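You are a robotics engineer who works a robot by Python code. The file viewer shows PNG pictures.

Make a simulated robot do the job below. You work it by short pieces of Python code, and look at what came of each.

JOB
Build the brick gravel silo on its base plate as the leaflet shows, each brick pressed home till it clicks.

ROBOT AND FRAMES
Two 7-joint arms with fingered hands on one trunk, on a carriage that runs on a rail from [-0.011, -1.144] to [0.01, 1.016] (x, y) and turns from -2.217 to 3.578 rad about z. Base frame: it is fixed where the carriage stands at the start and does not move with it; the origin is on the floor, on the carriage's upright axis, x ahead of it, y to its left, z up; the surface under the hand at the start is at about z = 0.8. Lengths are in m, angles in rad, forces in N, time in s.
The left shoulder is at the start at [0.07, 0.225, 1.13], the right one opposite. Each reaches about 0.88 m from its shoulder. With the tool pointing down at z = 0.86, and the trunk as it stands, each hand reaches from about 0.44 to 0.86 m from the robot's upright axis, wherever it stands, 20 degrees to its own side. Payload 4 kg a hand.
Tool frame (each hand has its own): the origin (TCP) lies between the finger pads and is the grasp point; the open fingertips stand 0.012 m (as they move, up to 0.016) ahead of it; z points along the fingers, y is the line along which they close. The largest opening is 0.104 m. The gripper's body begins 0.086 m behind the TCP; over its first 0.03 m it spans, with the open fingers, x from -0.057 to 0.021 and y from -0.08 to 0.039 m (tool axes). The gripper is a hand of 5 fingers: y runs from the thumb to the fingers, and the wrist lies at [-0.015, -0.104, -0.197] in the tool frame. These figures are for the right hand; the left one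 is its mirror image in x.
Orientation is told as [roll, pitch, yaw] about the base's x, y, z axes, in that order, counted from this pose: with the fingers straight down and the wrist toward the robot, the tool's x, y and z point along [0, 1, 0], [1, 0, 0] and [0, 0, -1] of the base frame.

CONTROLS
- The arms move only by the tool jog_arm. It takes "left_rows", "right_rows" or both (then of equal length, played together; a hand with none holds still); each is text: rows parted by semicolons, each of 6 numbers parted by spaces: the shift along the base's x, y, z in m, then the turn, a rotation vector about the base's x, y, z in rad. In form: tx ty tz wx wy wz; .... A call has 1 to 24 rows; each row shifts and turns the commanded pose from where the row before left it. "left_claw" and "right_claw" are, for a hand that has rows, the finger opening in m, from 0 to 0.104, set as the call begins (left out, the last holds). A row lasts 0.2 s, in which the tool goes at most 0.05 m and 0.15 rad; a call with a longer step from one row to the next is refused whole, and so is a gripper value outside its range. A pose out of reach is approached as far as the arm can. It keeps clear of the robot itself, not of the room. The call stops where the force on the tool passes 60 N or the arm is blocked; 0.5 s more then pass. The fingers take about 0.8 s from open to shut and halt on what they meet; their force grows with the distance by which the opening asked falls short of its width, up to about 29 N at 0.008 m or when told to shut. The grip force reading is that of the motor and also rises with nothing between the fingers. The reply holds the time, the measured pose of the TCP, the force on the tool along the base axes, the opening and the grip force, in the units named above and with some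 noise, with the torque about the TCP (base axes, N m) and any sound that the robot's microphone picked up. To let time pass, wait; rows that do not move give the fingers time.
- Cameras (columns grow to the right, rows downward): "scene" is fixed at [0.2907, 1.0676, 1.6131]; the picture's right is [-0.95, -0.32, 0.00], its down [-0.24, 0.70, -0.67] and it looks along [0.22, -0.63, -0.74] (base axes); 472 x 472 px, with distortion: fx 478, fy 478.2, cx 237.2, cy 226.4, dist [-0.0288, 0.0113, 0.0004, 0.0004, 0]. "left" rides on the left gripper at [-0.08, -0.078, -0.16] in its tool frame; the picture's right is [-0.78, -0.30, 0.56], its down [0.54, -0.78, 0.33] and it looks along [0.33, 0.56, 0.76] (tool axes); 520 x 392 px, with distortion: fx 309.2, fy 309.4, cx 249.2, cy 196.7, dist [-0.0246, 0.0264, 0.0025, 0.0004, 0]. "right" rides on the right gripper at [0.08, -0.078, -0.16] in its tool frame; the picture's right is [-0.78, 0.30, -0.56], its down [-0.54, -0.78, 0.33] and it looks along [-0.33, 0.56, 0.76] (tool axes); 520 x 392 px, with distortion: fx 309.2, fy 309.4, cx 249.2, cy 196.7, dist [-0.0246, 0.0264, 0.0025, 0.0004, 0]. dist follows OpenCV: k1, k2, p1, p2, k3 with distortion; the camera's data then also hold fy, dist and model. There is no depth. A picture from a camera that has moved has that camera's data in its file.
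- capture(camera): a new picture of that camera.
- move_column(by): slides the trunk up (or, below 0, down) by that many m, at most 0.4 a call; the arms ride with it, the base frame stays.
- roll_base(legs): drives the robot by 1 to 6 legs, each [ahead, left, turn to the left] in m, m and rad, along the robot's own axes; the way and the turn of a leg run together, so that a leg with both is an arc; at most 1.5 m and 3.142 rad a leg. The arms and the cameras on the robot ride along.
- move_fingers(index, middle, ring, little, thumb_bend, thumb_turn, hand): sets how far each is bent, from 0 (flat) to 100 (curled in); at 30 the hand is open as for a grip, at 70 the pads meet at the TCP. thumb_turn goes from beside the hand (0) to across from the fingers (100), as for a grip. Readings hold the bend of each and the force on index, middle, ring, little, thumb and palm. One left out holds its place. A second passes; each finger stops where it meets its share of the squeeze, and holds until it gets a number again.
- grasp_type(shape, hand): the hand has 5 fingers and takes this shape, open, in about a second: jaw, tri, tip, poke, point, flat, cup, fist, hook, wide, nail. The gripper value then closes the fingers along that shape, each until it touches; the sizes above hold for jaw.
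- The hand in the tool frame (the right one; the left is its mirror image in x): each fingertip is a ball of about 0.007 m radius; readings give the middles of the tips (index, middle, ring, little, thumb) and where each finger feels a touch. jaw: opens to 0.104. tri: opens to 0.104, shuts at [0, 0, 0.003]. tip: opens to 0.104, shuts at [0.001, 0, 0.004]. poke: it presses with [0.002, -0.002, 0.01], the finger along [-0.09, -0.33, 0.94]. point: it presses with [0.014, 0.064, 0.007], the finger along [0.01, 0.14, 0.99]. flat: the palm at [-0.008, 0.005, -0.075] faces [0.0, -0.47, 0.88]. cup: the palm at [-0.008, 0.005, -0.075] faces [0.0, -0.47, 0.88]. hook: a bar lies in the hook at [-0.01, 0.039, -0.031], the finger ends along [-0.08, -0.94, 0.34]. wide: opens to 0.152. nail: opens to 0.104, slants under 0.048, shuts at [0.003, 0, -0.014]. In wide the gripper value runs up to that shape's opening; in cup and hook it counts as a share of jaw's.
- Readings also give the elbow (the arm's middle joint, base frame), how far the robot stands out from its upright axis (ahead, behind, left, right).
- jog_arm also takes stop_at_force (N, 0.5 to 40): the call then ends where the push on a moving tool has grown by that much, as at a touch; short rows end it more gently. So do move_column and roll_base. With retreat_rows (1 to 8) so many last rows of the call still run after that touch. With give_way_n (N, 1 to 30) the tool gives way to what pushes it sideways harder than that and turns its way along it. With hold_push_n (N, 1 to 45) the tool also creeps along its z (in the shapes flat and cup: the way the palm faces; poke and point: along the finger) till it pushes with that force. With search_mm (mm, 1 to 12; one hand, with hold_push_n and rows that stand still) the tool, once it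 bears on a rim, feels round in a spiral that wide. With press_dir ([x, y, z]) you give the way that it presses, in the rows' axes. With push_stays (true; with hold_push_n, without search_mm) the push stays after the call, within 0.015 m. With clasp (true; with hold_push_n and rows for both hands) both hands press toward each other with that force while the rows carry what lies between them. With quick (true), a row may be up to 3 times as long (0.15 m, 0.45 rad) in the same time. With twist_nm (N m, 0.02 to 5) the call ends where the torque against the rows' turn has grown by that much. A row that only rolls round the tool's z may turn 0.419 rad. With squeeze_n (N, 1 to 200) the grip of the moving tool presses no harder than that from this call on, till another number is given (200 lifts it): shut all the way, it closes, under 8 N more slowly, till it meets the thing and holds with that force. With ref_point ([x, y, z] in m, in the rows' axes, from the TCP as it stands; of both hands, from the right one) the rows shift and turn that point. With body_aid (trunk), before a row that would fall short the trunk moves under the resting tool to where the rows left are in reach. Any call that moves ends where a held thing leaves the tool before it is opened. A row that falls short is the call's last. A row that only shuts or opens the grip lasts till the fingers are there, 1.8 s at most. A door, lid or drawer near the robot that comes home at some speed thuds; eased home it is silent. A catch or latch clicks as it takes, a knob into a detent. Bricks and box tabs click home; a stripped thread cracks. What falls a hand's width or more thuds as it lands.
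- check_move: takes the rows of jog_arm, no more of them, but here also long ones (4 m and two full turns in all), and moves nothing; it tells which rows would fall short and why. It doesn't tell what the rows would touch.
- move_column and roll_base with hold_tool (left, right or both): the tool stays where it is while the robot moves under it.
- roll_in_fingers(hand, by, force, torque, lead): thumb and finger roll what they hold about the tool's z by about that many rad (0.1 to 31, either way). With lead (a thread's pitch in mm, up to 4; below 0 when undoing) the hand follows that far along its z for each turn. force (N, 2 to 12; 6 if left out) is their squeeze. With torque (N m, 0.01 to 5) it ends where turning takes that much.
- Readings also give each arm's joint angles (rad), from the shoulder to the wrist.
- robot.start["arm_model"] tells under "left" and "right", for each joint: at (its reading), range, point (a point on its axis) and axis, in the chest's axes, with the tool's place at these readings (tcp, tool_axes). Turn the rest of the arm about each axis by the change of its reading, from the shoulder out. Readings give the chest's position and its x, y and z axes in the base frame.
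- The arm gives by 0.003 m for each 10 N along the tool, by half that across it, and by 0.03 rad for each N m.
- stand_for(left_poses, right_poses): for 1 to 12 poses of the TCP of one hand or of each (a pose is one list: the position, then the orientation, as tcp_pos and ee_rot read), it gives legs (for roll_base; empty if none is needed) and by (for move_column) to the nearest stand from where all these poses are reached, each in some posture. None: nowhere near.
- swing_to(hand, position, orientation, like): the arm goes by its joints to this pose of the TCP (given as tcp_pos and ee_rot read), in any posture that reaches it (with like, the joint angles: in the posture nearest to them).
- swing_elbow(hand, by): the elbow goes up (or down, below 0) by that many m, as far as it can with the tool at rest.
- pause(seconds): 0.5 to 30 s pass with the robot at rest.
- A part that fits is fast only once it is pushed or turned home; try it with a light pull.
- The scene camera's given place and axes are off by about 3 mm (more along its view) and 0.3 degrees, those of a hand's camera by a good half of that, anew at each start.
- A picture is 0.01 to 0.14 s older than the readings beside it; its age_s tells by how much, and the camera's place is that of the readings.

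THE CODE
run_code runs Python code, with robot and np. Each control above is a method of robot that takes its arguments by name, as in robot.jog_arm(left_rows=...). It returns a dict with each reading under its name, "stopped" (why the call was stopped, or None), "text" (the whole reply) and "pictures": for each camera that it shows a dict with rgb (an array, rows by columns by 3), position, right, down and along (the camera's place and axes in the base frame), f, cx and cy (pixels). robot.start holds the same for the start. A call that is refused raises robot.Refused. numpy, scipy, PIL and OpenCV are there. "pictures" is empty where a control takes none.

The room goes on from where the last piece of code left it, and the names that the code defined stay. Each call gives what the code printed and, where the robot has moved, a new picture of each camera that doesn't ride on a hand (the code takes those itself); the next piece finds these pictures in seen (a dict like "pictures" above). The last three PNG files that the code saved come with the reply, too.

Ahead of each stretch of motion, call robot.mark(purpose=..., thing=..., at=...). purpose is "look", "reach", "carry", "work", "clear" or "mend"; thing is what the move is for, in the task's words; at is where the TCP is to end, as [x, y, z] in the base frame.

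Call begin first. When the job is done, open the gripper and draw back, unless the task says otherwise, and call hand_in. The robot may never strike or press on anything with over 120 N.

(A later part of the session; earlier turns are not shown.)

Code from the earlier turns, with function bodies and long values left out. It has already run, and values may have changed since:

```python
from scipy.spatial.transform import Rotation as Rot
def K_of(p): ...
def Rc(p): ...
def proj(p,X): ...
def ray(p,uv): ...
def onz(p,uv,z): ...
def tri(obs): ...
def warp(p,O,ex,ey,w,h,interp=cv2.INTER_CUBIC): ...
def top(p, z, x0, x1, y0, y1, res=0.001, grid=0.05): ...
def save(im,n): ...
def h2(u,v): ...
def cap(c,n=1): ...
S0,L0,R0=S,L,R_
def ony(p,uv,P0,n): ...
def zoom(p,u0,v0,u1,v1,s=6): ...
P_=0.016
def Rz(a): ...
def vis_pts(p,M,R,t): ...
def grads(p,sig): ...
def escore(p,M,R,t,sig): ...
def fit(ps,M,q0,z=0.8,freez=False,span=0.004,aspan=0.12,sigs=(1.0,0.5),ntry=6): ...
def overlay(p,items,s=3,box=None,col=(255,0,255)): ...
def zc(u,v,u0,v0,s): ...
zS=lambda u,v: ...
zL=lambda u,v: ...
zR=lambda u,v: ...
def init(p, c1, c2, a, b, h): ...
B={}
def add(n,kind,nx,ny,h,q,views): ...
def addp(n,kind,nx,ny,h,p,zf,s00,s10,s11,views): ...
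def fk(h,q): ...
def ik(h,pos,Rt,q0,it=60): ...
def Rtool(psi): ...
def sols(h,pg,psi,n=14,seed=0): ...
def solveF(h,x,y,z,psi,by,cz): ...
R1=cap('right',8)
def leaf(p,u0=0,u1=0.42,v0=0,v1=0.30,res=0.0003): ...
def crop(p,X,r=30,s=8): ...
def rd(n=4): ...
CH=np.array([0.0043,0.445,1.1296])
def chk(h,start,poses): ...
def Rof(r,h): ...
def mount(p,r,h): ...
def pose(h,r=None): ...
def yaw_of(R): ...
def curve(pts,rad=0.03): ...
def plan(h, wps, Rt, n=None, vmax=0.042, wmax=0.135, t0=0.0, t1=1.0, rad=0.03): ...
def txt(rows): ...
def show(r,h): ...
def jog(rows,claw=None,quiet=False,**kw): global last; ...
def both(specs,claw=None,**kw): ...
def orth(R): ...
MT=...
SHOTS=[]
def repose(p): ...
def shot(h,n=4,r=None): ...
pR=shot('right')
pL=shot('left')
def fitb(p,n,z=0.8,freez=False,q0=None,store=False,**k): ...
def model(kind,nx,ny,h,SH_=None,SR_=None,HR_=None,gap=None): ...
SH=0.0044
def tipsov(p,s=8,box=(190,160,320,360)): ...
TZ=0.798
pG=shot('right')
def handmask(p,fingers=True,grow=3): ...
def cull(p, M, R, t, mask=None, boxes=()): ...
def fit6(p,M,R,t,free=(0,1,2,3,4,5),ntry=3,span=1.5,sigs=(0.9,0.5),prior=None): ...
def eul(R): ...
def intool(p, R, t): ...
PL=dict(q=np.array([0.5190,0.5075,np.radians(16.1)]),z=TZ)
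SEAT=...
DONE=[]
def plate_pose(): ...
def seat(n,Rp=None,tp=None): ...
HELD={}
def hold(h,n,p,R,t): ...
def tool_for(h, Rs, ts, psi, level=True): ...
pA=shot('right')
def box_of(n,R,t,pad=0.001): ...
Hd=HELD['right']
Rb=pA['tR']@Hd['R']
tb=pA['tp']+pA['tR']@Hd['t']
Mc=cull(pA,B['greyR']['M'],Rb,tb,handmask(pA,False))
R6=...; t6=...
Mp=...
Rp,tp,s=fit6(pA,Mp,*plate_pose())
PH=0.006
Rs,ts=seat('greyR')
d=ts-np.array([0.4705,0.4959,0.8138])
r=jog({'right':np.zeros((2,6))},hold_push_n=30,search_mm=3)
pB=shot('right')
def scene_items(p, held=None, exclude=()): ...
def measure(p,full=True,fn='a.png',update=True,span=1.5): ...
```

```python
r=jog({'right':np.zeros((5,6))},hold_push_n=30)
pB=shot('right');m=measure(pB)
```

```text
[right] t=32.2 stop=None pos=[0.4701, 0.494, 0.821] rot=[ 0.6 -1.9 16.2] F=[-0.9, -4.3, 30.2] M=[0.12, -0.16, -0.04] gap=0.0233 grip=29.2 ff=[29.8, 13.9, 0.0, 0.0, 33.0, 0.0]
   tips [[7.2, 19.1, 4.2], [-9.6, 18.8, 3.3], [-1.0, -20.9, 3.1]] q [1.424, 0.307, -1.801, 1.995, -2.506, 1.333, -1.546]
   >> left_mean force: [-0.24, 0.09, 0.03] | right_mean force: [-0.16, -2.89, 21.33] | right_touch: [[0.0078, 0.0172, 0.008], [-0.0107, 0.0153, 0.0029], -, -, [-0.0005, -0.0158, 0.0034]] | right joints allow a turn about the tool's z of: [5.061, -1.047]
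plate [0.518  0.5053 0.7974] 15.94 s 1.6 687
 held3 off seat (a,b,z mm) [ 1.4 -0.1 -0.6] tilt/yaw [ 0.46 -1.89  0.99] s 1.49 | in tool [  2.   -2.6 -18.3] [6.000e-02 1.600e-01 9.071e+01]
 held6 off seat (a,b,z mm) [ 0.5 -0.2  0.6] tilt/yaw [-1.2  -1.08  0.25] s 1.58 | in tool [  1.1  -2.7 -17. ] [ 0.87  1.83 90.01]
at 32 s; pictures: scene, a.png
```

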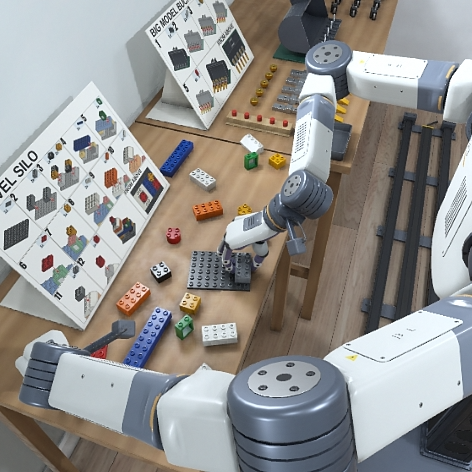

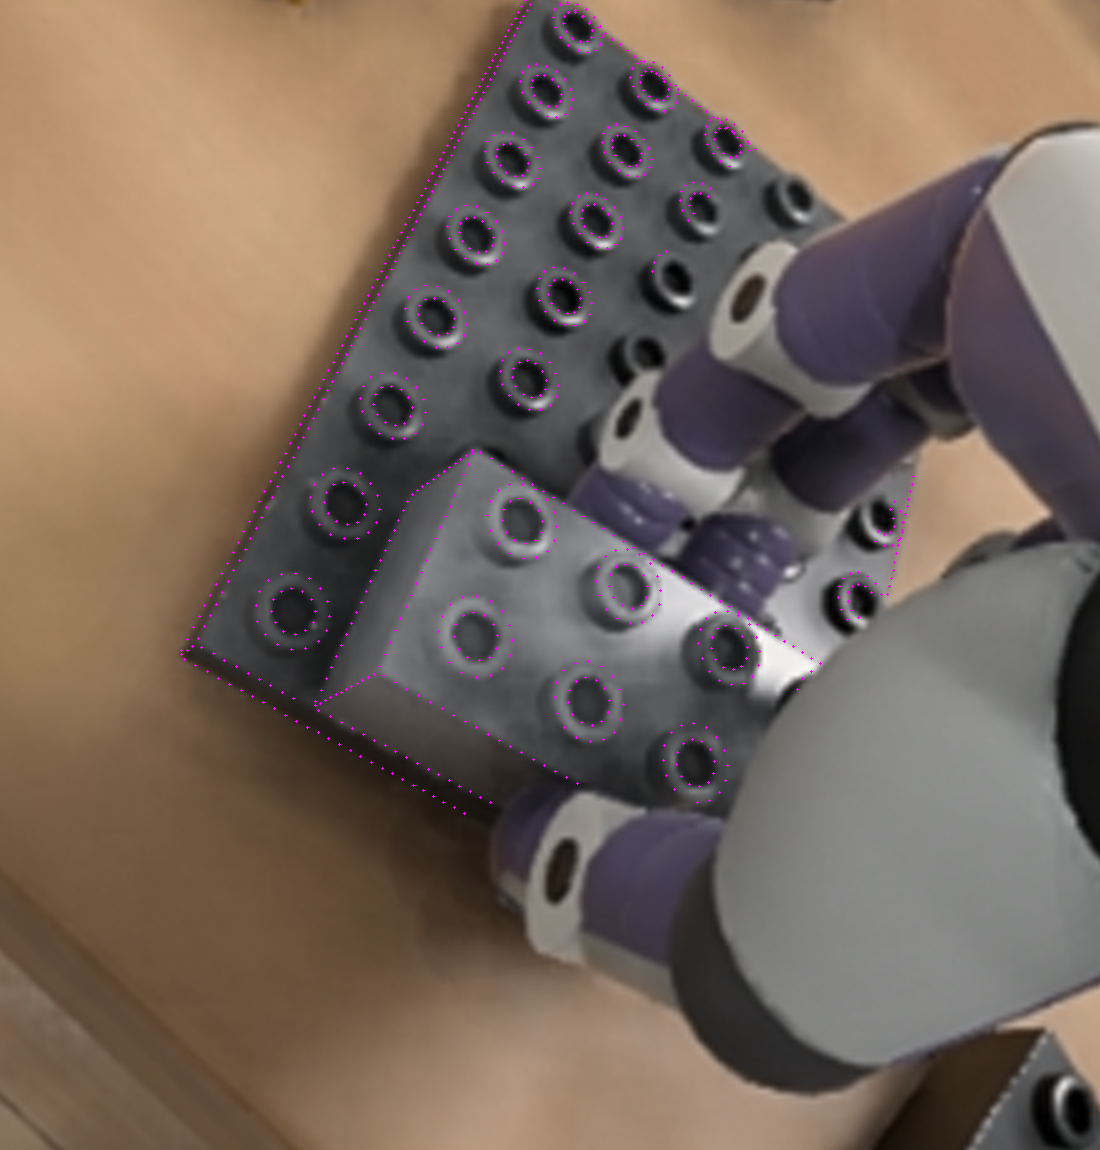

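```python
last=robot.pause(seconds=0.5);show(last,'right')
```

```text
[right] t=32.8 stop=None pos=[0.4702, 0.494, 0.821] rot=[ 0.6 -1.9 16.2] F=[-0.5, -4.5, 30.0] M=[0.1, -0.14, -0.02] gap=0.0233 grip=28.6 ff=[29.8, 13.7, 0.0, 0.0, 33.1, 0.0]
   tips [[7.2, 19.1, 4.2], [-9.6, 18.8, 3.3], [-1.0, -20.9, 3.1]] q [1.426, 0.307, -1.801, 1.995, -2.506, 1.333, -1.546]
   >> left_mean force: [0.07, 0.22, 0.05] | right_mean force: [-0.78, -4.57, 30.01] | right_touch: [[0.008, 0.0172, 0.008], [-0.01, 0.0152, 0.0033], -, -, [-0.0007, -0.0166, 0.0033]]
at 33 s; pictures: scene
```

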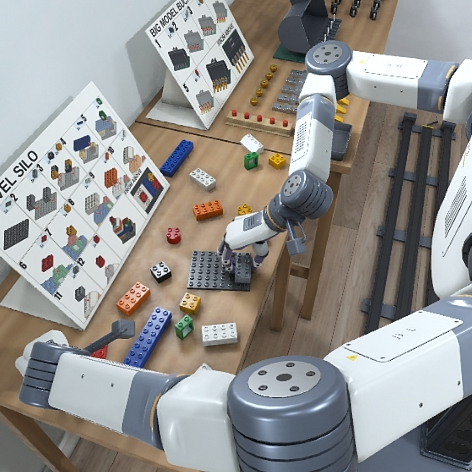

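```python
robot.mark(purpose='mend',thing='grey 2x4 brick',at=[0.4702,0.494,0.826])
r=jog({'right':[[0,0,0.007,0,0,0],[0,0,0.004,0,0,0]]},{'right':0.040})
pB=shot('right')
HELD['right']['t']=HELD['right']['t']+[0,0,pB['tp'][2]-0.8225]
m=measure(pB)
```

```text
[right] t=33.6 stop=None pos=[0.4687, 0.494, 0.8212] rot=[ 0.2 -1.5 16.4] F=[-2.1, -2.0, 8.5] M=[0.1, -0.12, 0.0] gap=0.0418 grip=0.2 ff=[5.7, 2.4, 0.2, 0.1, 0.1, 0.1]
   tips [[7.5, 24.6, 3.3], [-10.1, 26.6, 2.8], [-1.2, -29.3, 2.8]] q [1.431, 0.305, -1.803, 2.0, -2.494, 1.342, -1.548]
   >> right_touch: [[0.0116, 0.0252, 0.0113], [-0.0113, 0.0245, 0.0111], -, -, -] | right joints allow a turn about the tool's z of: [5.061, -1.047]
plate [0.5177 0.5057 0.7986] 15.94 s 1.56 696
 held3 off seat (a,b,z mm) [ 1.1 -0.1 -0.4] tilt/yaw [ 0.   -1.49  0.75] s 1.48 | in tool [  3.   -2.3 -17. ] [6.00e-02 1.70e-01 9.03e+01]
 held6 off seat (a,b,z mm) [ 0.6 -0.3  0.6] tilt/yaw [-1.41 -1.32  0.  ] s 1.53 | in tool [  2.4  -2.5 -16. ] [ 0.23  1.59 89.58]
at 34 s; pictures: scene, a.png
```

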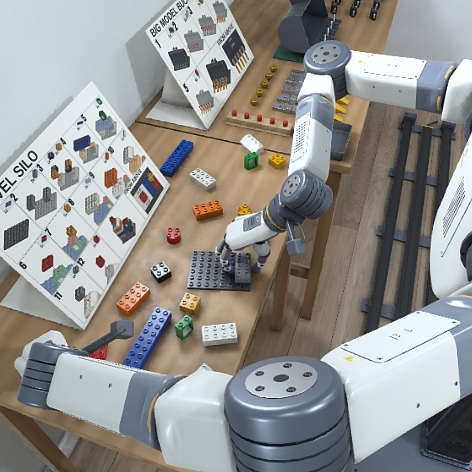

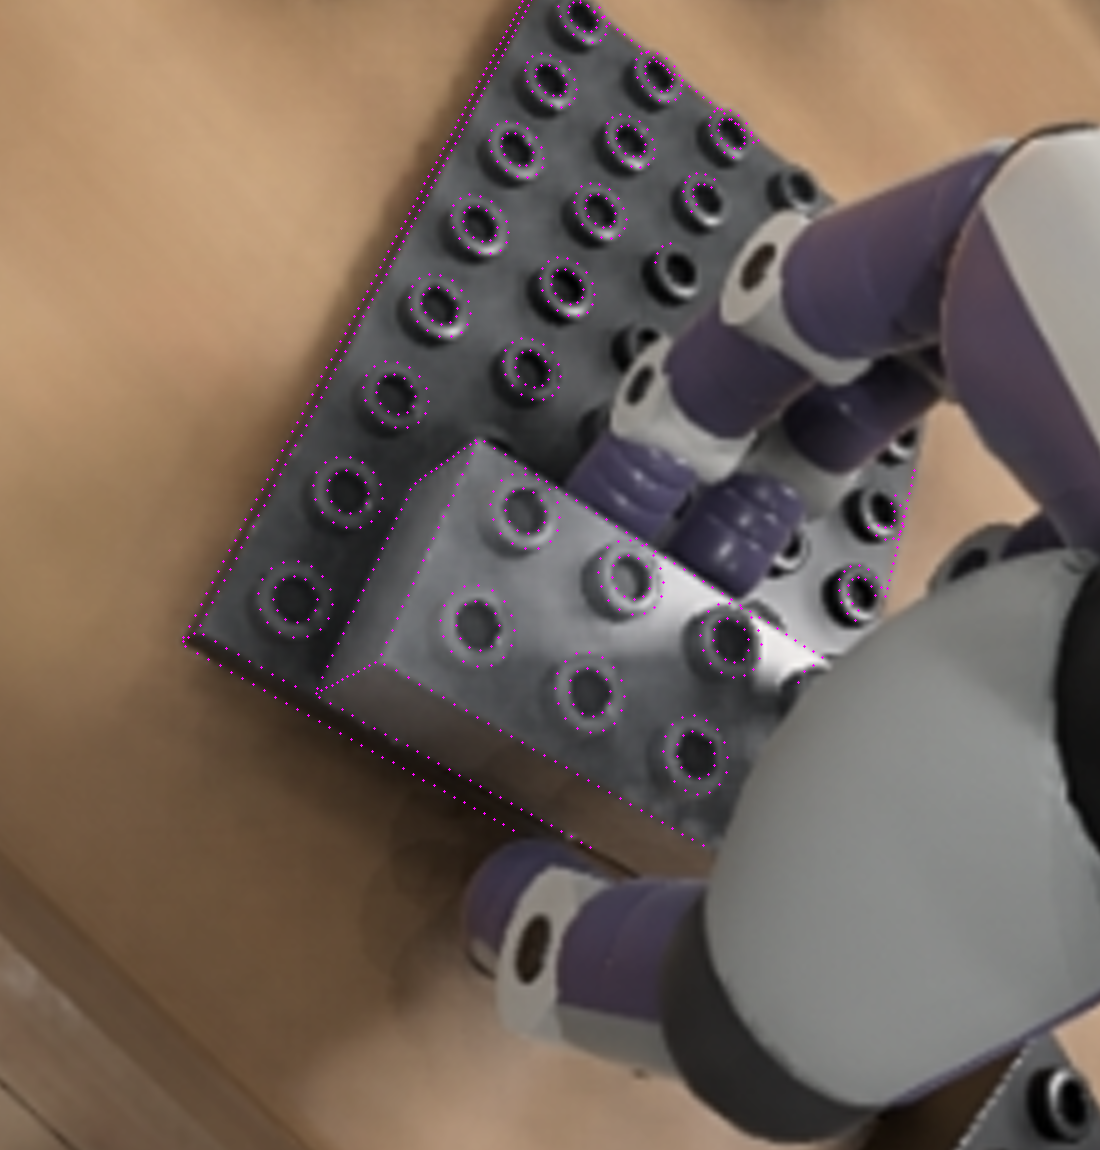

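```python
for p,nm in((L0,'L0'),(R1,'R1')): print(nm,fit([p],B['plate']['M'],[0.52,0.508,np.radians(16.1)],z=0.799,freez=True,ntry=4,span=.002,aspan=.01))
MT['right']=(MT['right'][0]+[0.0012,-0.0013,-0.0024],MT['right'][1])
MT['left']=(MT['left'][0]+[-0.0011,-0.0011,-0.0022],MT['left'][1])
TZ=0.8002;PH=0.0062;B['plate']['h']=PH; B['plate']['M'],B['plate']['st']=model('box',8,6,PH)
for p in SHOTS: repose(p)
PL['z']=TZ;PL['q'][:2]+=[-0.0012,0.0012]
r=jog({'right':[[0.001,0.0005,0.0055,0,0,0],[0,0,0.0037,0,0,0]]})
r=jog({'right':np.zeros((1,6))},{'right':0.0})
```

```text
L0 (array([0.51969795, 0.50785705, 0.2804452 , 0.8004506 ]), np.float64(1.2290549497637895))
R1 (array([0.51503794, 0.50858116, 0.28364824, 0.80342263]), np.float64(0.9212816149304062))
[right] t=34.6 stop=None pos=[0.4689, 0.494, 0.8273] rot=[ 0.1 -0.9 16.2] F=[0.2, 0.1, -0.7] M=[0.03, -0.02, 0.0] gap=0.0416 grip=0.1 ff=[0.0, 0.0, 0.0, 0.0, 0.0, 0.1]
   tips [[8.9, 27.0, 4.1], [-8.5, 28.1, 4.4], [0.2, -29.0, 2.5]] q [1.443, 0.304, -1.792, 2.0, -2.47, 1.349, -1.557]
   >> right joints allow a turn about the tool's z of: [5.061, -1.047]
[right] t=35.9 stop=None pos=[0.469, 0.4941, 0.827] rot=[ 0.1 -1.1 16.2] F=[0.6, 0.2, -0.3] M=[0.02, -0.01, -0.02] gap=0.0226 grip=29.0 ff=[13.4, 13.4, 0.0, 0.0, 26.7, 0.1]
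   tips [[9.0, 19.5, 3.9], [-8.7, 18.2, 4.6], [0.5, -22.1, 3.2]] q [1.442, 0.304, -1.792, 2.0, -2.471, 1.347, -1.555]
   >> left_mean force: [0.14, -0.01, -0.09] | right_mean force: [0.06, -0.02, 0.27] | right_touch: [[0.009, 0.0142, 0.0042], [-0.0084, 0.0146, 0.0044], -, -, [0.0, -0.017, 0.0036]] | right joints allow a turn about the tool's z of: [5.061, -1.047]
at 36 s; pictures: scene
```

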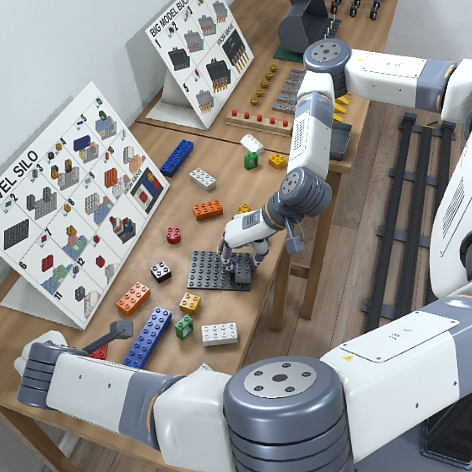

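```python
robot.mark(purpose='work',thing='grey 2x4 brick',at=[0.469,0.494,0.825])
r=jog({'right':np.zeros((6,6))},hold_push_n=32)
pB=shot('right')
HELD['right']['t']=np.array([0,-0.001,0.019])
m=measure(pB)
```

```text
[right] t=37.3 stop=None pos=[0.4709, 0.4945, 0.8223] rot=[ 0.3 -1.5 16. ] F=[-2.2, -4.2, 30.1] M=[-0.05, 0.1, -0.03] gap=0.0233 grip=28.9 ff=[14.8, 15.3, 0.0, 0.0, 33.0, 0.0]
   tips [[8.6, 17.2, 3.1], [-9.8, 17.1, 3.0], [-1.4, -23.2, 2.2]] q [1.431, 0.3, -1.798, 1.986, -2.489, 1.337, -1.553]
   >> left_mean force: [-0.07, -0.02, 0.14] | right_mean force: [-1.93, -3.3, 19.63] | right_touch: [[0.0088, 0.0131, 0.0033], [-0.0097, 0.013, 0.003], -, -, [-0.0018, -0.0182, 0.0025]] | right joints allow a turn about the tool's z of: [5.061, -1.047] | heard: click
plate [0.5153 0.5055 0.8002] 15.62 s 1.6 695
 held3 off seat (a,b,z mm) [ 2.3 -1.2 -3.1] tilt/yaw [ 0.11 -1.49  0.35] s 1.49 | in tool [ -0.4  -2.7 -19. ] [6.000e-02 1.800e-01 8.993e+01]
 held6 off seat (a,b,z mm) [ 0.7 -0.2 -0.7] tilt/yaw [ 0.03 -0.76  0.18] s 1.59 | in tool [ -2.   -1.7 -16.5] [ 0.78  0.27 89.75]
at 37 s; pictures: scene, a.png
```

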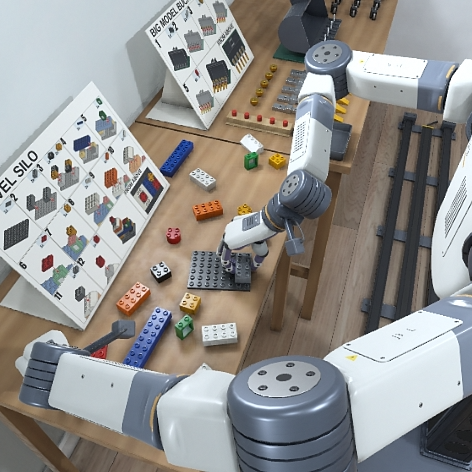

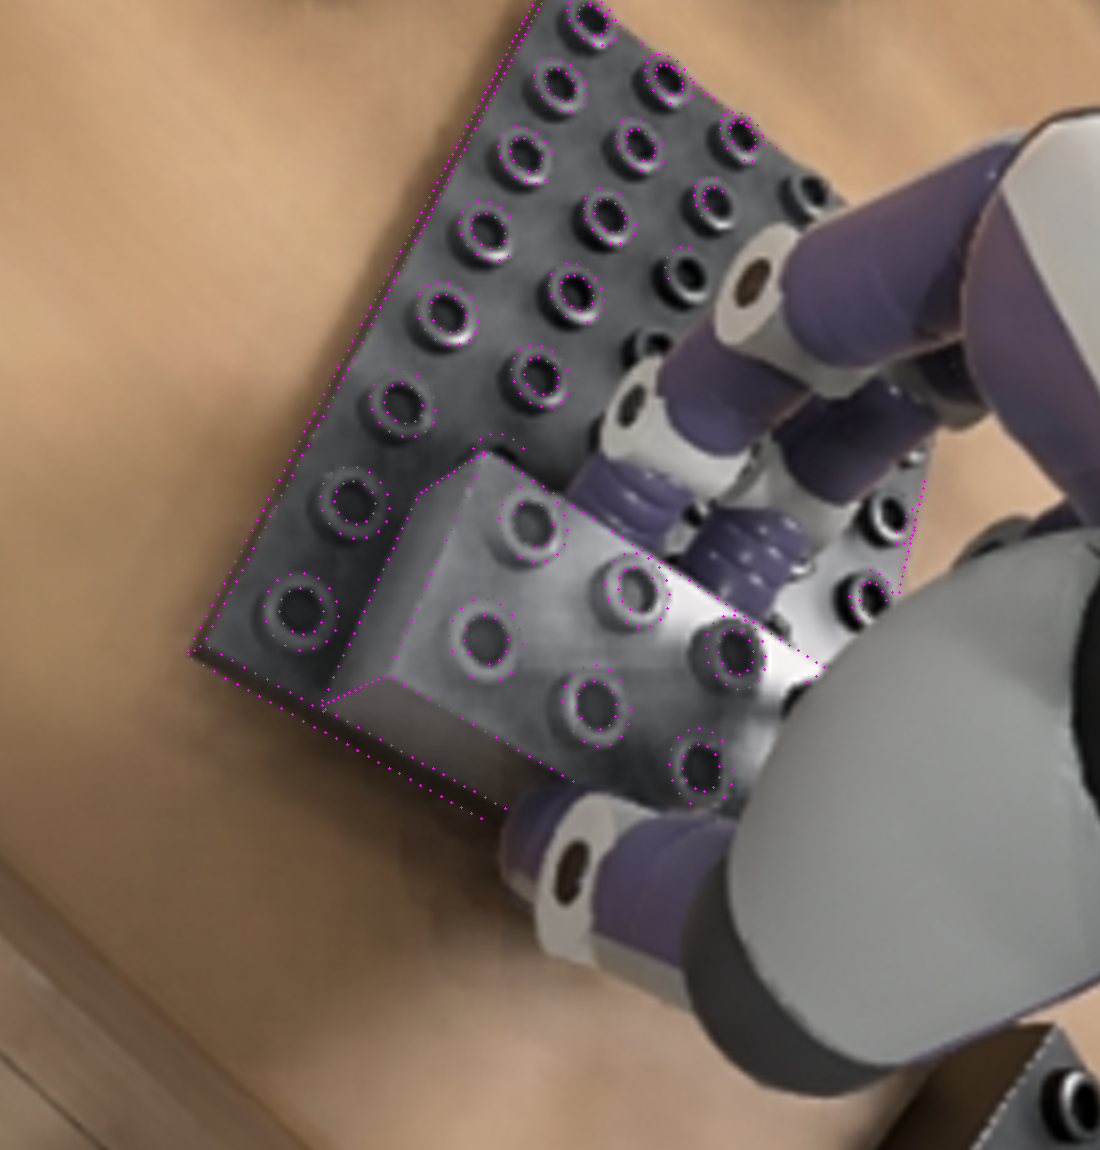

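```python
DONE.append('greyR')
def refit(p,n,full=False,span=2.5):
    b=B[n]; R,t=Rz(b['q'][2]),np.array([b['q'][0],b['q'][1],TZ])
    M=cull(p,b['M'],R,t,handmask(p)); R,t,s=fit6(p,M,R,t,(0,1,5),ntry=5,span=span)
    M=cull(p,b['M'],R,t,handmask(p)); R2,t2,s2=fit6(p,M,R,t,(0,1,2,5),ntry=2,span=.5)
    print(n,np.round(t,4),eul(R)[2],round(s,2),'| free z',np.round(t2,4),eul(R2)[2],round(s2,2),len(M))
    b['q']=np.array([t[0],t[1],np.radians(eul(R)[2])]); b['fit']=(M,R2,t2); return R2,t2
for n in['greyL','redP','blueL','orangeL']: refit(pL,n)
for n in['blackR','yround','orangeR','whiteR']: refit(pR,n)
for n in['yellowL','blackL','whiteL']: refit(pA,n)
print(pL['tp'],last['left_tcp_pos'])
print(chk('left',[*last['left_tcp_pos'],-32.2],[(.659,.831,.819,-32.8),(.65,.80,.88,-35),(.562,.52,.88,-74),(.562,.52,.82,-74),(.562,.52,.88,-74),(.545,.605,.865,-1.5),(.545,.605,.82,-1.5),(.56,.535,.84,16)]))
robot.mark(purpose='clear',thing='grey 2x4 brick',at=[0.492,0.135,0.865])
r=jog({'right':np.zeros((4,6))},hold_push_n=1.5)
```

```text
greyL [0.6575 0.83   0.8002] -32.8 1.33 | free z [0.6575 0.83   0.8003] -32.79 1.33 428
redP [0.6658 0.7513 0.8002] 20.6 1.63 | free z [0.666  0.7512 0.7998] 20.5 1.64 241
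blueL [0.5863 0.7018 0.8002] 86.44 1.49 | free z [0.5864 0.7017 0.8   ] 86.41 1.49 552
orangeL [0.6523 0.6306 0.8002] 74.84 1.99 | free z [0.6525 0.6302 0.7997] 74.82 1.99 379
blackR [0.4644 0.4    0.8002] -12.86 1.88 | free z [0.465  0.4004 0.799 ] -12.9 1.91 268
yround [0.5172 0.3373 0.8002] -35.1 1.72 | free z [0.5177 0.3373 0.7995] -35.09 1.72 201
orangeR [0.6003 0.3567 0.8002] 37.65 1.73 | free z [0.6017 0.3568 0.799 ] 37.72 1.74 440
whiteR [0.6495 0.2631 0.8002] -25.67 1.5 | free z [0.6492 0.2632 0.8004] -25.7 1.5 440
yellowL [0.5434 0.6054 0.8002] -1.5 1.54 | free z [0.5439 0.6056 0.7997] -1.45 1.54 268
blackL [0.6304 0.554  0.8002] 55.04 1.88 | free z [0.6334 0.5539 0.7981] 55.01 1.92 268
whiteL [0.4662 0.6502 0.8002] 25.26 1.85 | free z [0.466  0.65   0.8005] 25.23 1.86 408
[0.659  0.8299 0.8643] [0.6563, 0.8277, 0.8655]
left hand would fall short: row 1, 3, 4, 5, 8 (row 1: joint 1, 5 at its end (1 is at the shoulder); short by 0.025 m and 0.017 rad; another posture of the arm reaches the last pose; with body_aid the robot looks for a place from which the rows are in reach)
left fingertips at the last pose, as now bent (base frame): [[0.612, 0.541, 0.835], [0.608, 0.559, 0.835], [0.549, 0.559, 0.894], [0.545, 0.569, 0.9], [0.515, 0.523, 0.836]]
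[right] t=38.3 stop=None pos=[0.4706, 0.4935, 0.8253] rot=[ 0.2 -0.9 16.2] F=[0.5, -0.5, 2.8] M=[0.05, -0.08, 0.01] gap=0.0222 grip=28.7 ff=[13.7, 13.8, 0.0, 0.1, 26.8, 0.0]
   tips [[9.2, 18.1, 3.5], [-10.4, 17.3, 3.2], [0.0, -23.1, 2.3]] q [1.44, 0.302, -1.796, 1.995, -2.471, 1.344, -1.555]
   >> left_mean force: [-0.19, -0.04, -0.17] | right_mean force: [0.48, -0.84, 11.48] | right_touch: [[0.0093, 0.0141, 0.0033], [-0.0093, 0.0146, 0.0031], -, -, [-0.0003, -0.0179, 0.0028]] | right joints allow a turn about the tool's z of: [5.061, -1.047]
at 38 s; pictures: scene
```

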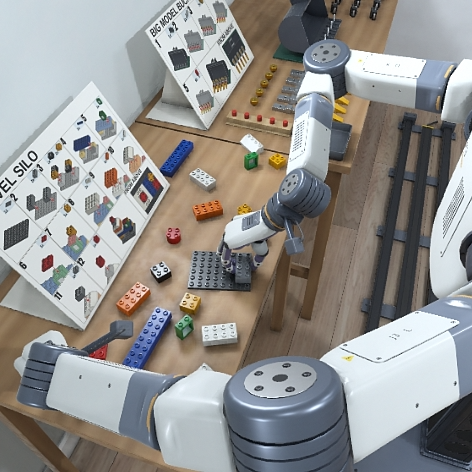

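```python
print(last['left_joint angles'])
qn=np.array(last['left_joint angles'])
for lift in[(0.62,0.85,0.97),(0.55,0.88,0.98)]:
    qa=ik('left',np.array(lift)-CH,Rtool(-32),qn,30)[0]
    for tg in[(0.6575,0.83,0.93,-32.8)]:
        q,er,mg,el=solveF('left',tg[0]-CH[0],tg[1],tg[2],tg[3],CH[1],CH[2]); print(lift,np.round(qa,2),'->',np.round(q,2),mg)
        for s in np.linspace(0,1,9):
            p,R,pts,_=fk('left',qa+(q-qa)*s); print(np.round(p+CH,2),np.round(R[:,2],2),'elbow',np.round(pts[3]+CH,2),'wrist',np.round(pts[5]+CH,2))
    print(chk('left',[*last['left_tcp_pos'],-32.2],[(*lift,-32)]))
```

```text
[-1.162, 2.281, 0.602, 1.257, 2.583, -0.534, -0.789]
(0.62, 0.85, 0.97) [-0.9   2.1   0.68  1.41  2.26 -0.76 -0.54] -> [ 1.25  1.   -1.06  1.28  1.57 -1.14 -0.39] 0.8672539686073535
[0.62 0.85 0.97] [ 0.  0. -1.] elbow [0.23 0.96 1.23] wrist [0.54 0.92 1.17]
[0.59 0.95 1.  ] [ 0.03  0.05 -1.  ] elbow [0.17 0.98 1.23] wrist [0.49 1.   1.19]
[0.54 1.02 0.99] [ 0.04  0.04 -1.  ] elbow [0.12 1.   1.21] wrist [0.44 1.06 1.19]
[0.51 1.06 0.96] [ 0.04 -0.01 -1.  ] elbow [0.1  1.01 1.17] wrist [0.41 1.09 1.16]
[0.51 1.05 0.92] [ 0.02 -0.08 -1.  ] elbow [0.1  1.01 1.12] wrist [0.4  1.1  1.12]
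[0.53 1.02 0.89] [ 0.01 -0.14 -0.99] elbow [0.12 1.   1.08] wrist [0.43 1.08 1.08]
[0.57 0.96 0.88] [-0.02 -0.16 -0.99] elbow [0.16 0.99 1.06] wrist [0.48 1.04 1.07]
[0.61 0.89 0.89] [-0.03 -0.12 -0.99] elbow [0.21 0.97 1.05] wrist [0.53 0.97 1.08]
[0.66 0.83 0.93] [ 0.  0. -1.] elbow [0.26 0.95 1.08] wrist [0.58 0.9  1.13]
every row is in reach
left fingertips at the last pose, as now bent (base frame): [[0.656, 0.817, 0.965], [0.666, 0.832, 0.965], [0.627, 0.875, 1.024], [0.632, 0.885, 1.03], [0.577, 0.877, 0.966]]
(0.55, 0.88, 0.98) [-0.59  1.9   0.48  1.61  2.13 -0.84 -0.5 ] -> [ 1.25  1.   -1.06  1.28  1.57 -1.14 -0.39] 0.8672539686073535
[0.55 0.88 0.98] [ 0.  0. -1.] elbow [0.15 0.99 1.22] wrist [0.47 0.95 1.18]
[0.53 0.94 0.98] [ 0.02 -0.01 -1.  ] elbow [0.12 1.   1.2 ] wrist [0.44 1.   1.17]
[0.52 0.98 0.96] [ 0.03 -0.04 -1.  ] elbow [0.1  1.01 1.16] wrist [0.42 1.04 1.15]
[0.51 0.99 0.94] [ 0.03 -0.09 -1.  ] elbow [0.09 1.01 1.13] wrist [0.41 1.06 1.13]
[0.53 0.98 0.91] [ 0.02 -0.14 -0.99] elbow [0.11 1.01 1.09] wrist [0.42 1.05 1.1 ]
[0.55 0.96 0.89] [ 0.01 -0.16 -0.99] elbow [0.14 1.   1.06] wrist [0.45 1.04 1.08]
[0.58 0.92 0.89] [-0.01 -0.16 -0.99] elbow [0.18 0.99 1.05] wrist [0.49 1.   1.07]
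[0.62 0.87 0.9 ] [-0.02 -0.1  -0.99] elbow [0.22 0.97 1.06] wrist [0.54 0.95 1.09]
[0.66 0.83 0.93] [ 0.  0. -1.] elbow [0.26 0.95 1.08] wrist [0.58 0.9  1.13]
every row is in reach
left fingertips at the last pose, as now bent (base frame): [[0.586, 0.847, 0.975], [0.596, 0.862, 0.975], [0.557, 0.905, 1.034], [0.562, 0.915, 1.04], [0.507, 0.907, 0.976]]
at 38 s; pictures: scene
```

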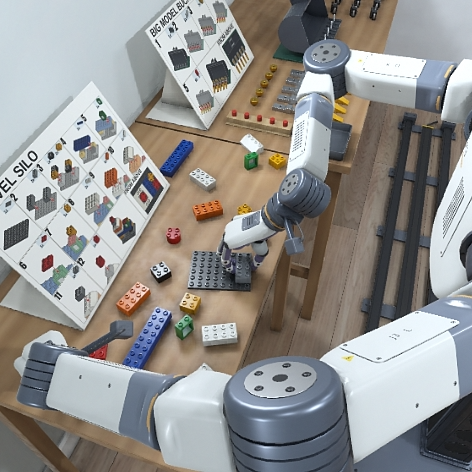

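```python
def leave(h,wps,psi,n=None,**k):
    # one still row while the fingers open, then straight up and on along wps
    p0=pose(h)[0]; L_=np.linalg.norm(np.diff(np.vstack([p0]+list(wps)),axis=0),axis=1)
    rows=plan(h,wps,psi,n=None if n is None else n-1,t0=min(0.5,0.035/L_.sum()),**k)
    return np.vstack([[0,0,0.0008,0,0,0],rows-np.array([0,0,0.0008/len(rows),0,0,0])])
def run(rows,claw=None,**kw):
    ck=robot.check_move(**{h+'_rows':txt(v) for h,v in rows.items()})['text']
    if 'every row is in reach' not in ck: raise Exception(ck)
    return jog(rows,claw,**kw)
p0=pose('right')[0]; y=B['yellowR']['q']; print(y)
rr=leave('right',[[p0[0],p0[1],0.885],[y[0],y[1]+0.02,0.885],[y[0],y[1],0.865]],np.degrees(y[2]))
rl=plan('left',[[0.60,0.86,0.96]],-32.8,n=len(rr))
run({'right':rr,'left':rl},{'right':0.050})
robot.mark(purpose='reach',thing='grey 2x4 brick',at=[0.6575,0.83,0.92])
qF=solveF('left',0.6575-CH[0],0.83,0.92,-32.8,CH[1],CH[2])[0]
last=robot.swing_to(hand='left',position=[0.6575,0.83,0.92],orientation=[0,0,float(np.radians(-32.8))],like=[float(v) for v in qF]);show(last,'left')
pL=shot('left');pR=shot('right')
refit(pL,'greyL');refit(pR,'yellowR')
save(overlay(pL,[B['greyL']['fit']],2),'a.png');save(overlay(pR,[B['yellowR']['fit']],2),'b.png')
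```

```text
[ 0.4930131   0.13400283 -0.51545738]
[right] t=41.3 stop=None pos=[0.4885, 0.134, 0.8634] rot=[  0.3   0.2 -29.5] F=[-0.3, -0.6, 0.1] M=[0.03, -0.03, -0.02] gap=0.0507 grip=0.1 ff=[0.0, 0.0, 0.1, 0.1, 0.0, 0.0]
   tips [[9.1, 31.8, 3.7], [-8.8, 32.0, 2.8], [-0.1, -33.9, 2.1]] q [1.501, 1.197, -1.738, 2.222, -2.384, 1.421, -1.482]
   >> left joints allow a turn about the tool's z of: [1.047, -0.524] | right joints allow a turn about the tool's z of: [5.061, -1.047]
[left] t=41.3 stop=None pos=[0.6009, 0.8609, 0.9607] rot=[  0.1  -0.6 -33.1] F=[-1.1, 0.0, 0.3] M=[0.0, 0.0, 0.0] gap=0.0826 grip=0.0 ff=[0.0, 0.0, 0.0, 0.1, 0.0, 0.0]
   tips [[-9.0, 48.3, 3.6], [8.6, 49.5, 3.8], [0.8, -50.1, 2.8]] q [-0.738, 2.128, 0.398, 1.473, 2.475, -0.667, -0.712]
   >> left joints allow a turn about the tool's z of: [1.047, -0.524] | right joints allow a turn about the tool's z of: [5.061, -1.047]
[left] t=45.6 stop=None pos=[0.6581, 0.8286, 0.9197] rot=[ -0.3   0.1 -32.8] F=[-0.2, 0.5, -0.7] M=[0.01, 0.0, -0.01] gap=0.0826 grip=0.1 ff=[0.1, 0.0, 0.0, 0.1, 0.0, 0.0]
   tips [[-9.0, 48.3, 3.6], [8.6, 49.5, 3.8], [0.8, -50.1, 2.8]] q [1.19, 0.997, -0.998, 1.281, 1.545, -1.143, -0.398]
greyL [0.6579 0.8281 0.8002] -32.63 1.33 | free z [0.6578 0.8281 0.8005] -32.62 1.33 440
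yellowR [0.4945 0.1372 0.8002] -29.88 1.59 | free z [0.4945 0.1371 0.8001] -29.84 1.56 268
at 46 s; pictures: scene, a.png, b.png
```

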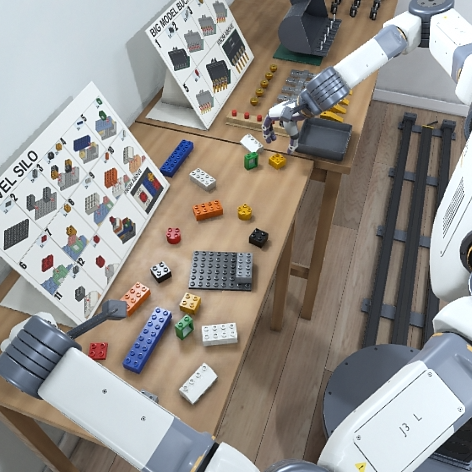

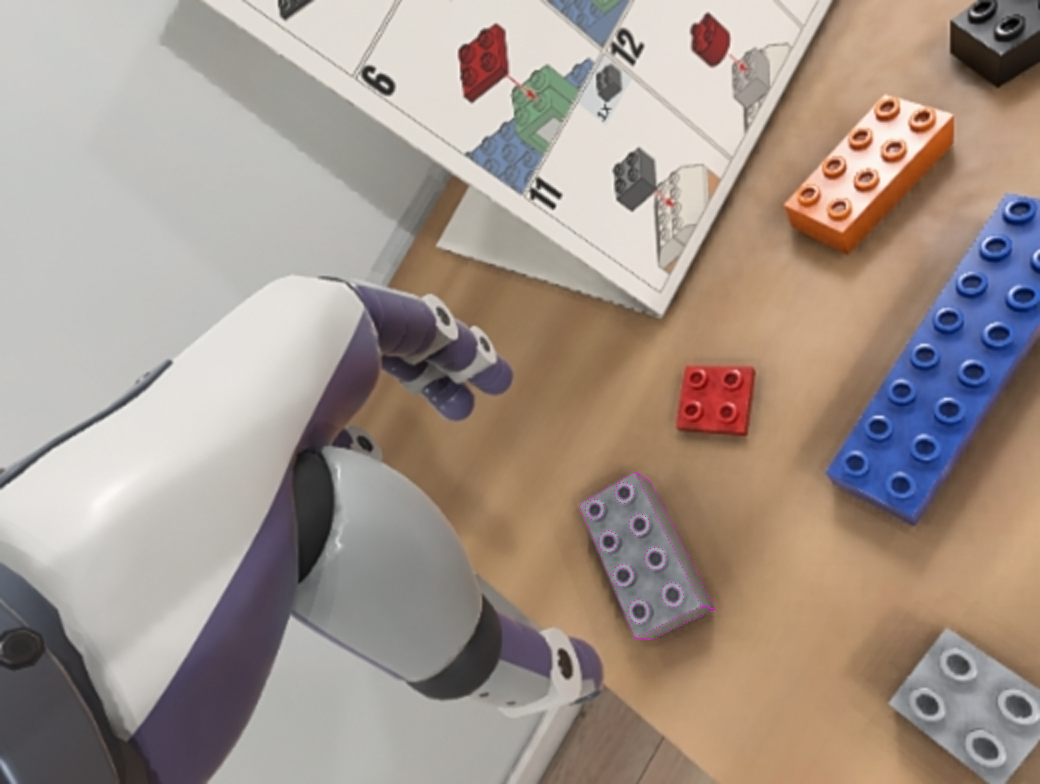

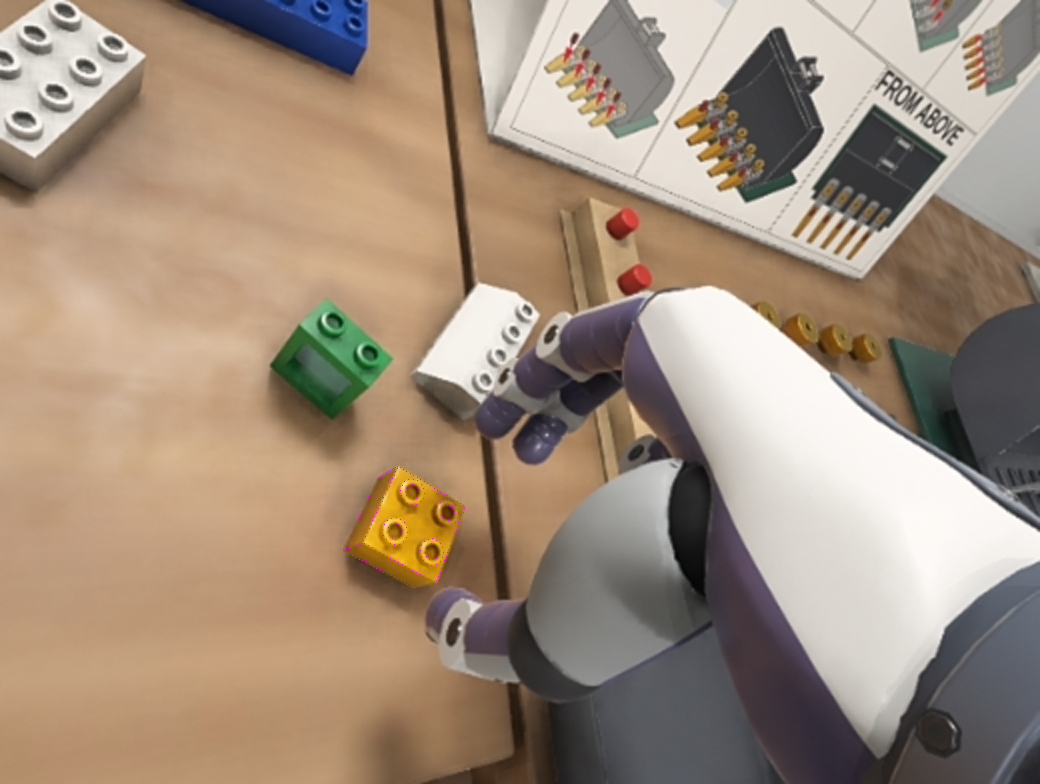

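```python
NAME={'grey':'grey 2x4 brick','yellow':'yellow 2x2 brick','black':'black 2x2 brick','blue':'blue 2x8 brick','green':'green window brick','white':'white 2x4 brick','orange':'orange 2x4 brick','slope':'white slope brick'}
def thing(n): return {'redP':'red 2x2 plate','yround':'yellow round brick','rround':'red round brick','grey22':'grey 2x2 brick'}.get(n) or NAME[n[:-1]]
def grab(d,dz=0.0195,off=None,close=0.0,**kw):
    # d: hand -> brick name; uses the last refit
    specs={}
    for h,n in d.items():
        M,R,t=B[n]['fit']; cur=yaw_of(pose(h)[1]); y=eul(R)[2]; psi=y+90*round((cur-y)/90)
        z=dz[h] if isinstance(dz,dict) else dz
        g=t+[0,0,z]+R@np.array((off or {}).get(h,[0,0,0])); p0=pose(h)[0]
        specs[h]=([[g[0],g[1],g[2]+0.5*(p0[2]-g[2])],g],psi,dict(vmax=0.028,t1=0.6))
    robot.mark(purpose='reach',thing=' and '.join(thing(n) for n in d.values()),at=[float(v) for v in list(specs.values())[0][0][-1]])
    both(specs,quiet=True)
    for h in d: print(h,'at',last[h+'_tcp_pos'],'F',last[h+'_wrist_force'],last[h+'_finger forces'],last['stopped'])
    if last['stopped'] or any(max(last[h+'_finger forces'])>1.0 for h in d): raise Exception('touch on the way down')
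    jog({h:np.zeros((1,6)) for h in d},{h:close for h in d},**kw)
    ims=[]
    for h,n in d.items():
        p=shot(h); M,R,t=B[n]['fit']; z=dz[h] if isinstance(dz,dict) else dz
        t=p['tp']-[0,0,z]-R@np.array((off or {}).get(h,[0,0,0]))
        Mc=cull(p,B[n]['M'],R,t,handmask(p,False)); R,t,s=fit6(p,Mc,R,t,(0,1,2,5),ntry=4,span=1.2)
        R6,t6,s6=fit6(p,Mc,R,t,ntry=1); hold(h,n,p,R,t)
        a,b=intool(p,R,t);a6,b6=intool(p,R6,t6); print(n,'in tool',np.round(b*1e3,1),eul(a),round(s,2),'| 6dof',np.round(b6*1e3,1),eul(a6),round(s6,2))
        c=proj(p,t); ims.append(overlay(p,[(Mc,R,t)],4,(int(c[0])-85,int(c[1])-100,int(c[0])+85,int(c[1])+80)))
    save(np.hstack(ims),'b.png')
grab({'left':'greyL','right':'yellowR'})
```

```text
left at [0.6585, 0.8297, 0.8224] F [0.8, -0.5, -0.6] [0.0, 0.0, 0.0, 0.1, 0.0, 0.1] None
right at [0.4975, 0.1375, 0.8176] F [1.3, 0.7, 0.1] [0.1, 0.0, 0.0, 0.0, 0.0, 0.0] None
[left] t=49.3 stop=None pos=[0.6583, 0.8299, 0.8227] rot=[  0.5   0.  -32.8] F=[0.8, 0.1, 1.1] M=[0.02, 0.0, -0.02] gap=0.0508 grip=28.9 ff=[15.4, 13.8, 0.0, 0.0, 28.9, 0.0]
   tips [[-8.7, 35.2, 3.9], [7.3, 36.9, 4.3], [0.8, -35.7, 2.7]] q [1.014, 0.96, -1.004, 1.227, 1.522, -0.962, -0.48]
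   >> left_mean force: [-0.1, -0.01, -0.08] | left_touch: [[-0.0087, 0.0314, 0.004], [0.0082, 0.0315, 0.0042], -, -, [-0.0008, -0.031, 0.0026]] | right_mean force: [-0.05, 0.14, 0.23] | right_touch: [[0.008, 0.0146, 0.0041], [-0.0101, 0.015, 0.0031], -, -, [0.0002, -0.0171, 0.0035]] | left joints allow a turn about the tool's z of: [0.873, -2.793] | right joints allow a turn about the tool's z of: [5.061, -1.047]
[right] t=49.3 stop=None pos=[0.4975, 0.1376, 0.8178] rot=[  0.1  -0.3 -30. ] F=[0.3, -0.2, 0.7] M=[0.03, -0.02, -0.04] gap=0.0224 grip=28.6 ff=[14.1, 12.6, 0.0, 0.0, 26.5, 0.0]
   tips [[8.9, 18.7, 4.0], [-9.8, 18.1, 4.5], [-0.1, -21.8, 3.7]] q [1.431, 1.138, -1.805, 2.155, -2.492, 1.367, -1.401]
   >> left_mean force: [-0.1, -0.01, -0.08] | left_touch: [[-0.0087, 0.0314, 0.004], [0.0082, 0.0315, 0.0042], -, -, [-0.0008, -0.031, 0.0026]] | right_mean force: [-0.05, 0.14, 0.23] | right_touch: [[0.008, 0.0146, 0.0041], [-0.0101, 0.015, 0.0031], -, -, [0.0002, -0.0171, 0.0035]] | left joints allow a turn about the tool's z of: [0.873, -2.793] | right joints allow a turn about the tool's z of: [5.061, -1.047]
greyL in tool [  0.4  -0.8 -19.3] [-0.46 -0.   -0.3 ] 1.16 | 6dof [  0.4  -0.4 -19.4] [ 0.49  0.13 -0.27] 1.18
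yellowR in tool [ -1.   -2.  -18.9] [-0.06  0.28 -1.47] 1.4 | 6dof [ -1.4  -2.2 -18.6] [-1.11  0.94 -1.8 ] 1.42
at 49 s; pictures: scene, b.png
```

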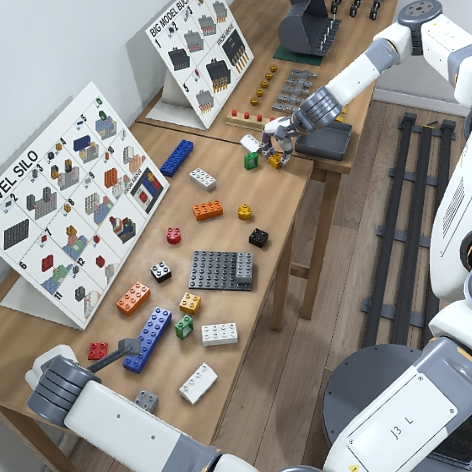

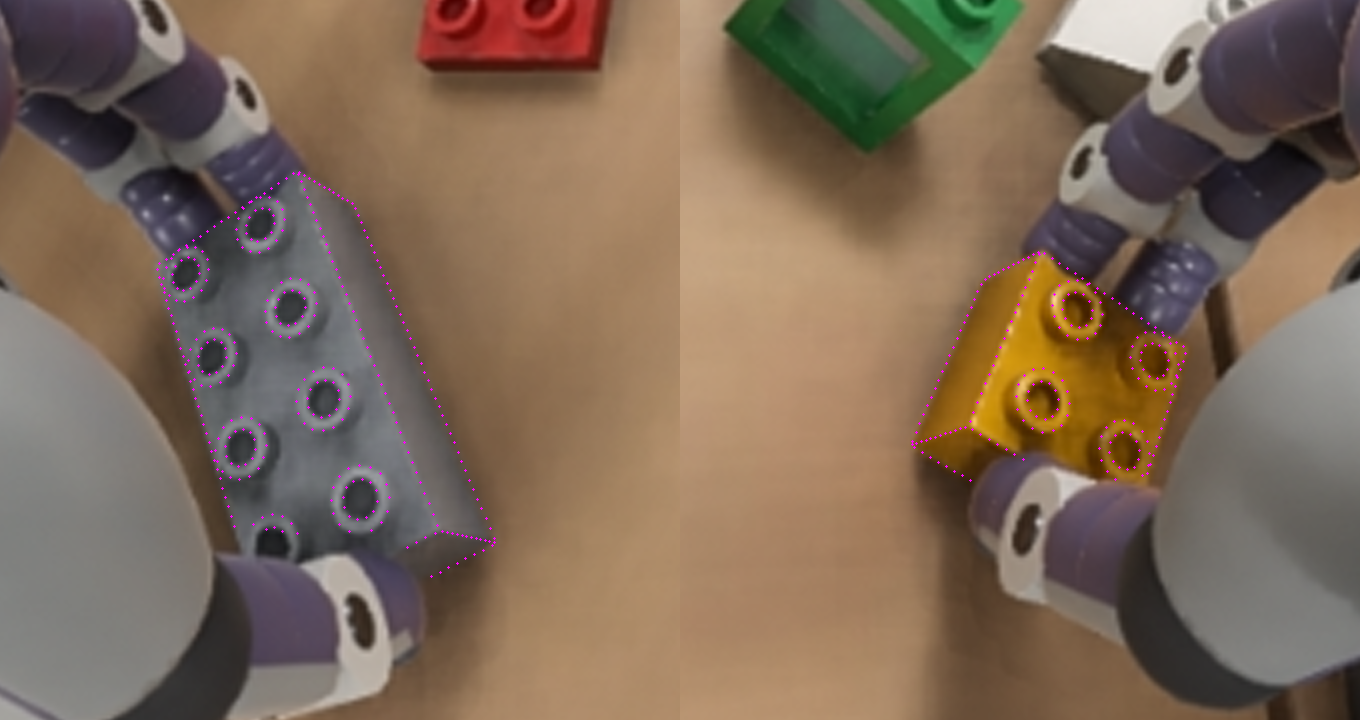

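```python
def carry_spec(h,psi,zt,gap=0.010,via=(),**k):
    n=HELD[h]['n'];Rt,tt=tool_for(h,*seat(n),psi);p0=pose(h)[0];ab=tt+[0,0,gap]
    wps=[[p0[0],p0[1],min(zt,p0[2]+0.09)],*via,[ab[0],ab[1],zt],ab]; Ls=curve([p0]+wps)[1][-1]
    robot.mark(purpose='carry',thing=thing(n),at=tt.tolist())
    return (wps,Rt,dict(t0=0.03/Ls,t1=1-0.025/Ls,**k))
both({'left':carry_spec('left',-74,0.885)})
pA=shot('left');m=measure(pA,span=3)
```

```text
[left] t=52.4 stop=None pos=[0.561, 0.5182, 0.8337] rot=[ -0.1  -0.1 -73.9] F=[0.2, -0.5, -0.1] M=[0.04, 0.0, -0.02] gap=0.0503 grip=29.1 ff=[15.4, 13.6, 0.0, 0.1, 29.1, 0.0]
   tips [[-8.7, 35.2, 3.9], [8.8, 36.3, 3.7], [-2.0, -36.7, 3.4]] q [1.075, 0.639, -1.159, 1.621, 1.454, -1.093, -0.461]
   >> left_touch: [[-0.0096, 0.0313, 0.0035], [0.009, 0.032, 0.0043], -, -, [-0.0019, -0.0318, 0.003]] | right_touch: [[0.0087, 0.0141, 0.0041], [-0.0101, 0.0136, 0.0049], -, -, [-0.0007, -0.0172, 0.0037]] | left joints allow a turn about the tool's z of: [2.618, -3.142]
plate [0.5127 0.5048 0.8014] 15.82 s 1.68 1404
 held3 off seat (a,b,z mm) [ 0.9 -0.4  6.8] tilt/yaw [-0.07  0.51  2.27] s 1.3 | in tool [  0.1  -1.2 -19.3] [-0.46 -0.    2.01]
 held6 off seat (a,b,z mm) [ 1.2 -0.6  6.6] tilt/yaw [-0.22 -0.22  2.33] s 1.32 | in tool [  0.2  -0.9 -19.5] [ 0.27 -0.17  2.07]
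at 52 s; pictures: scene, a.png
```

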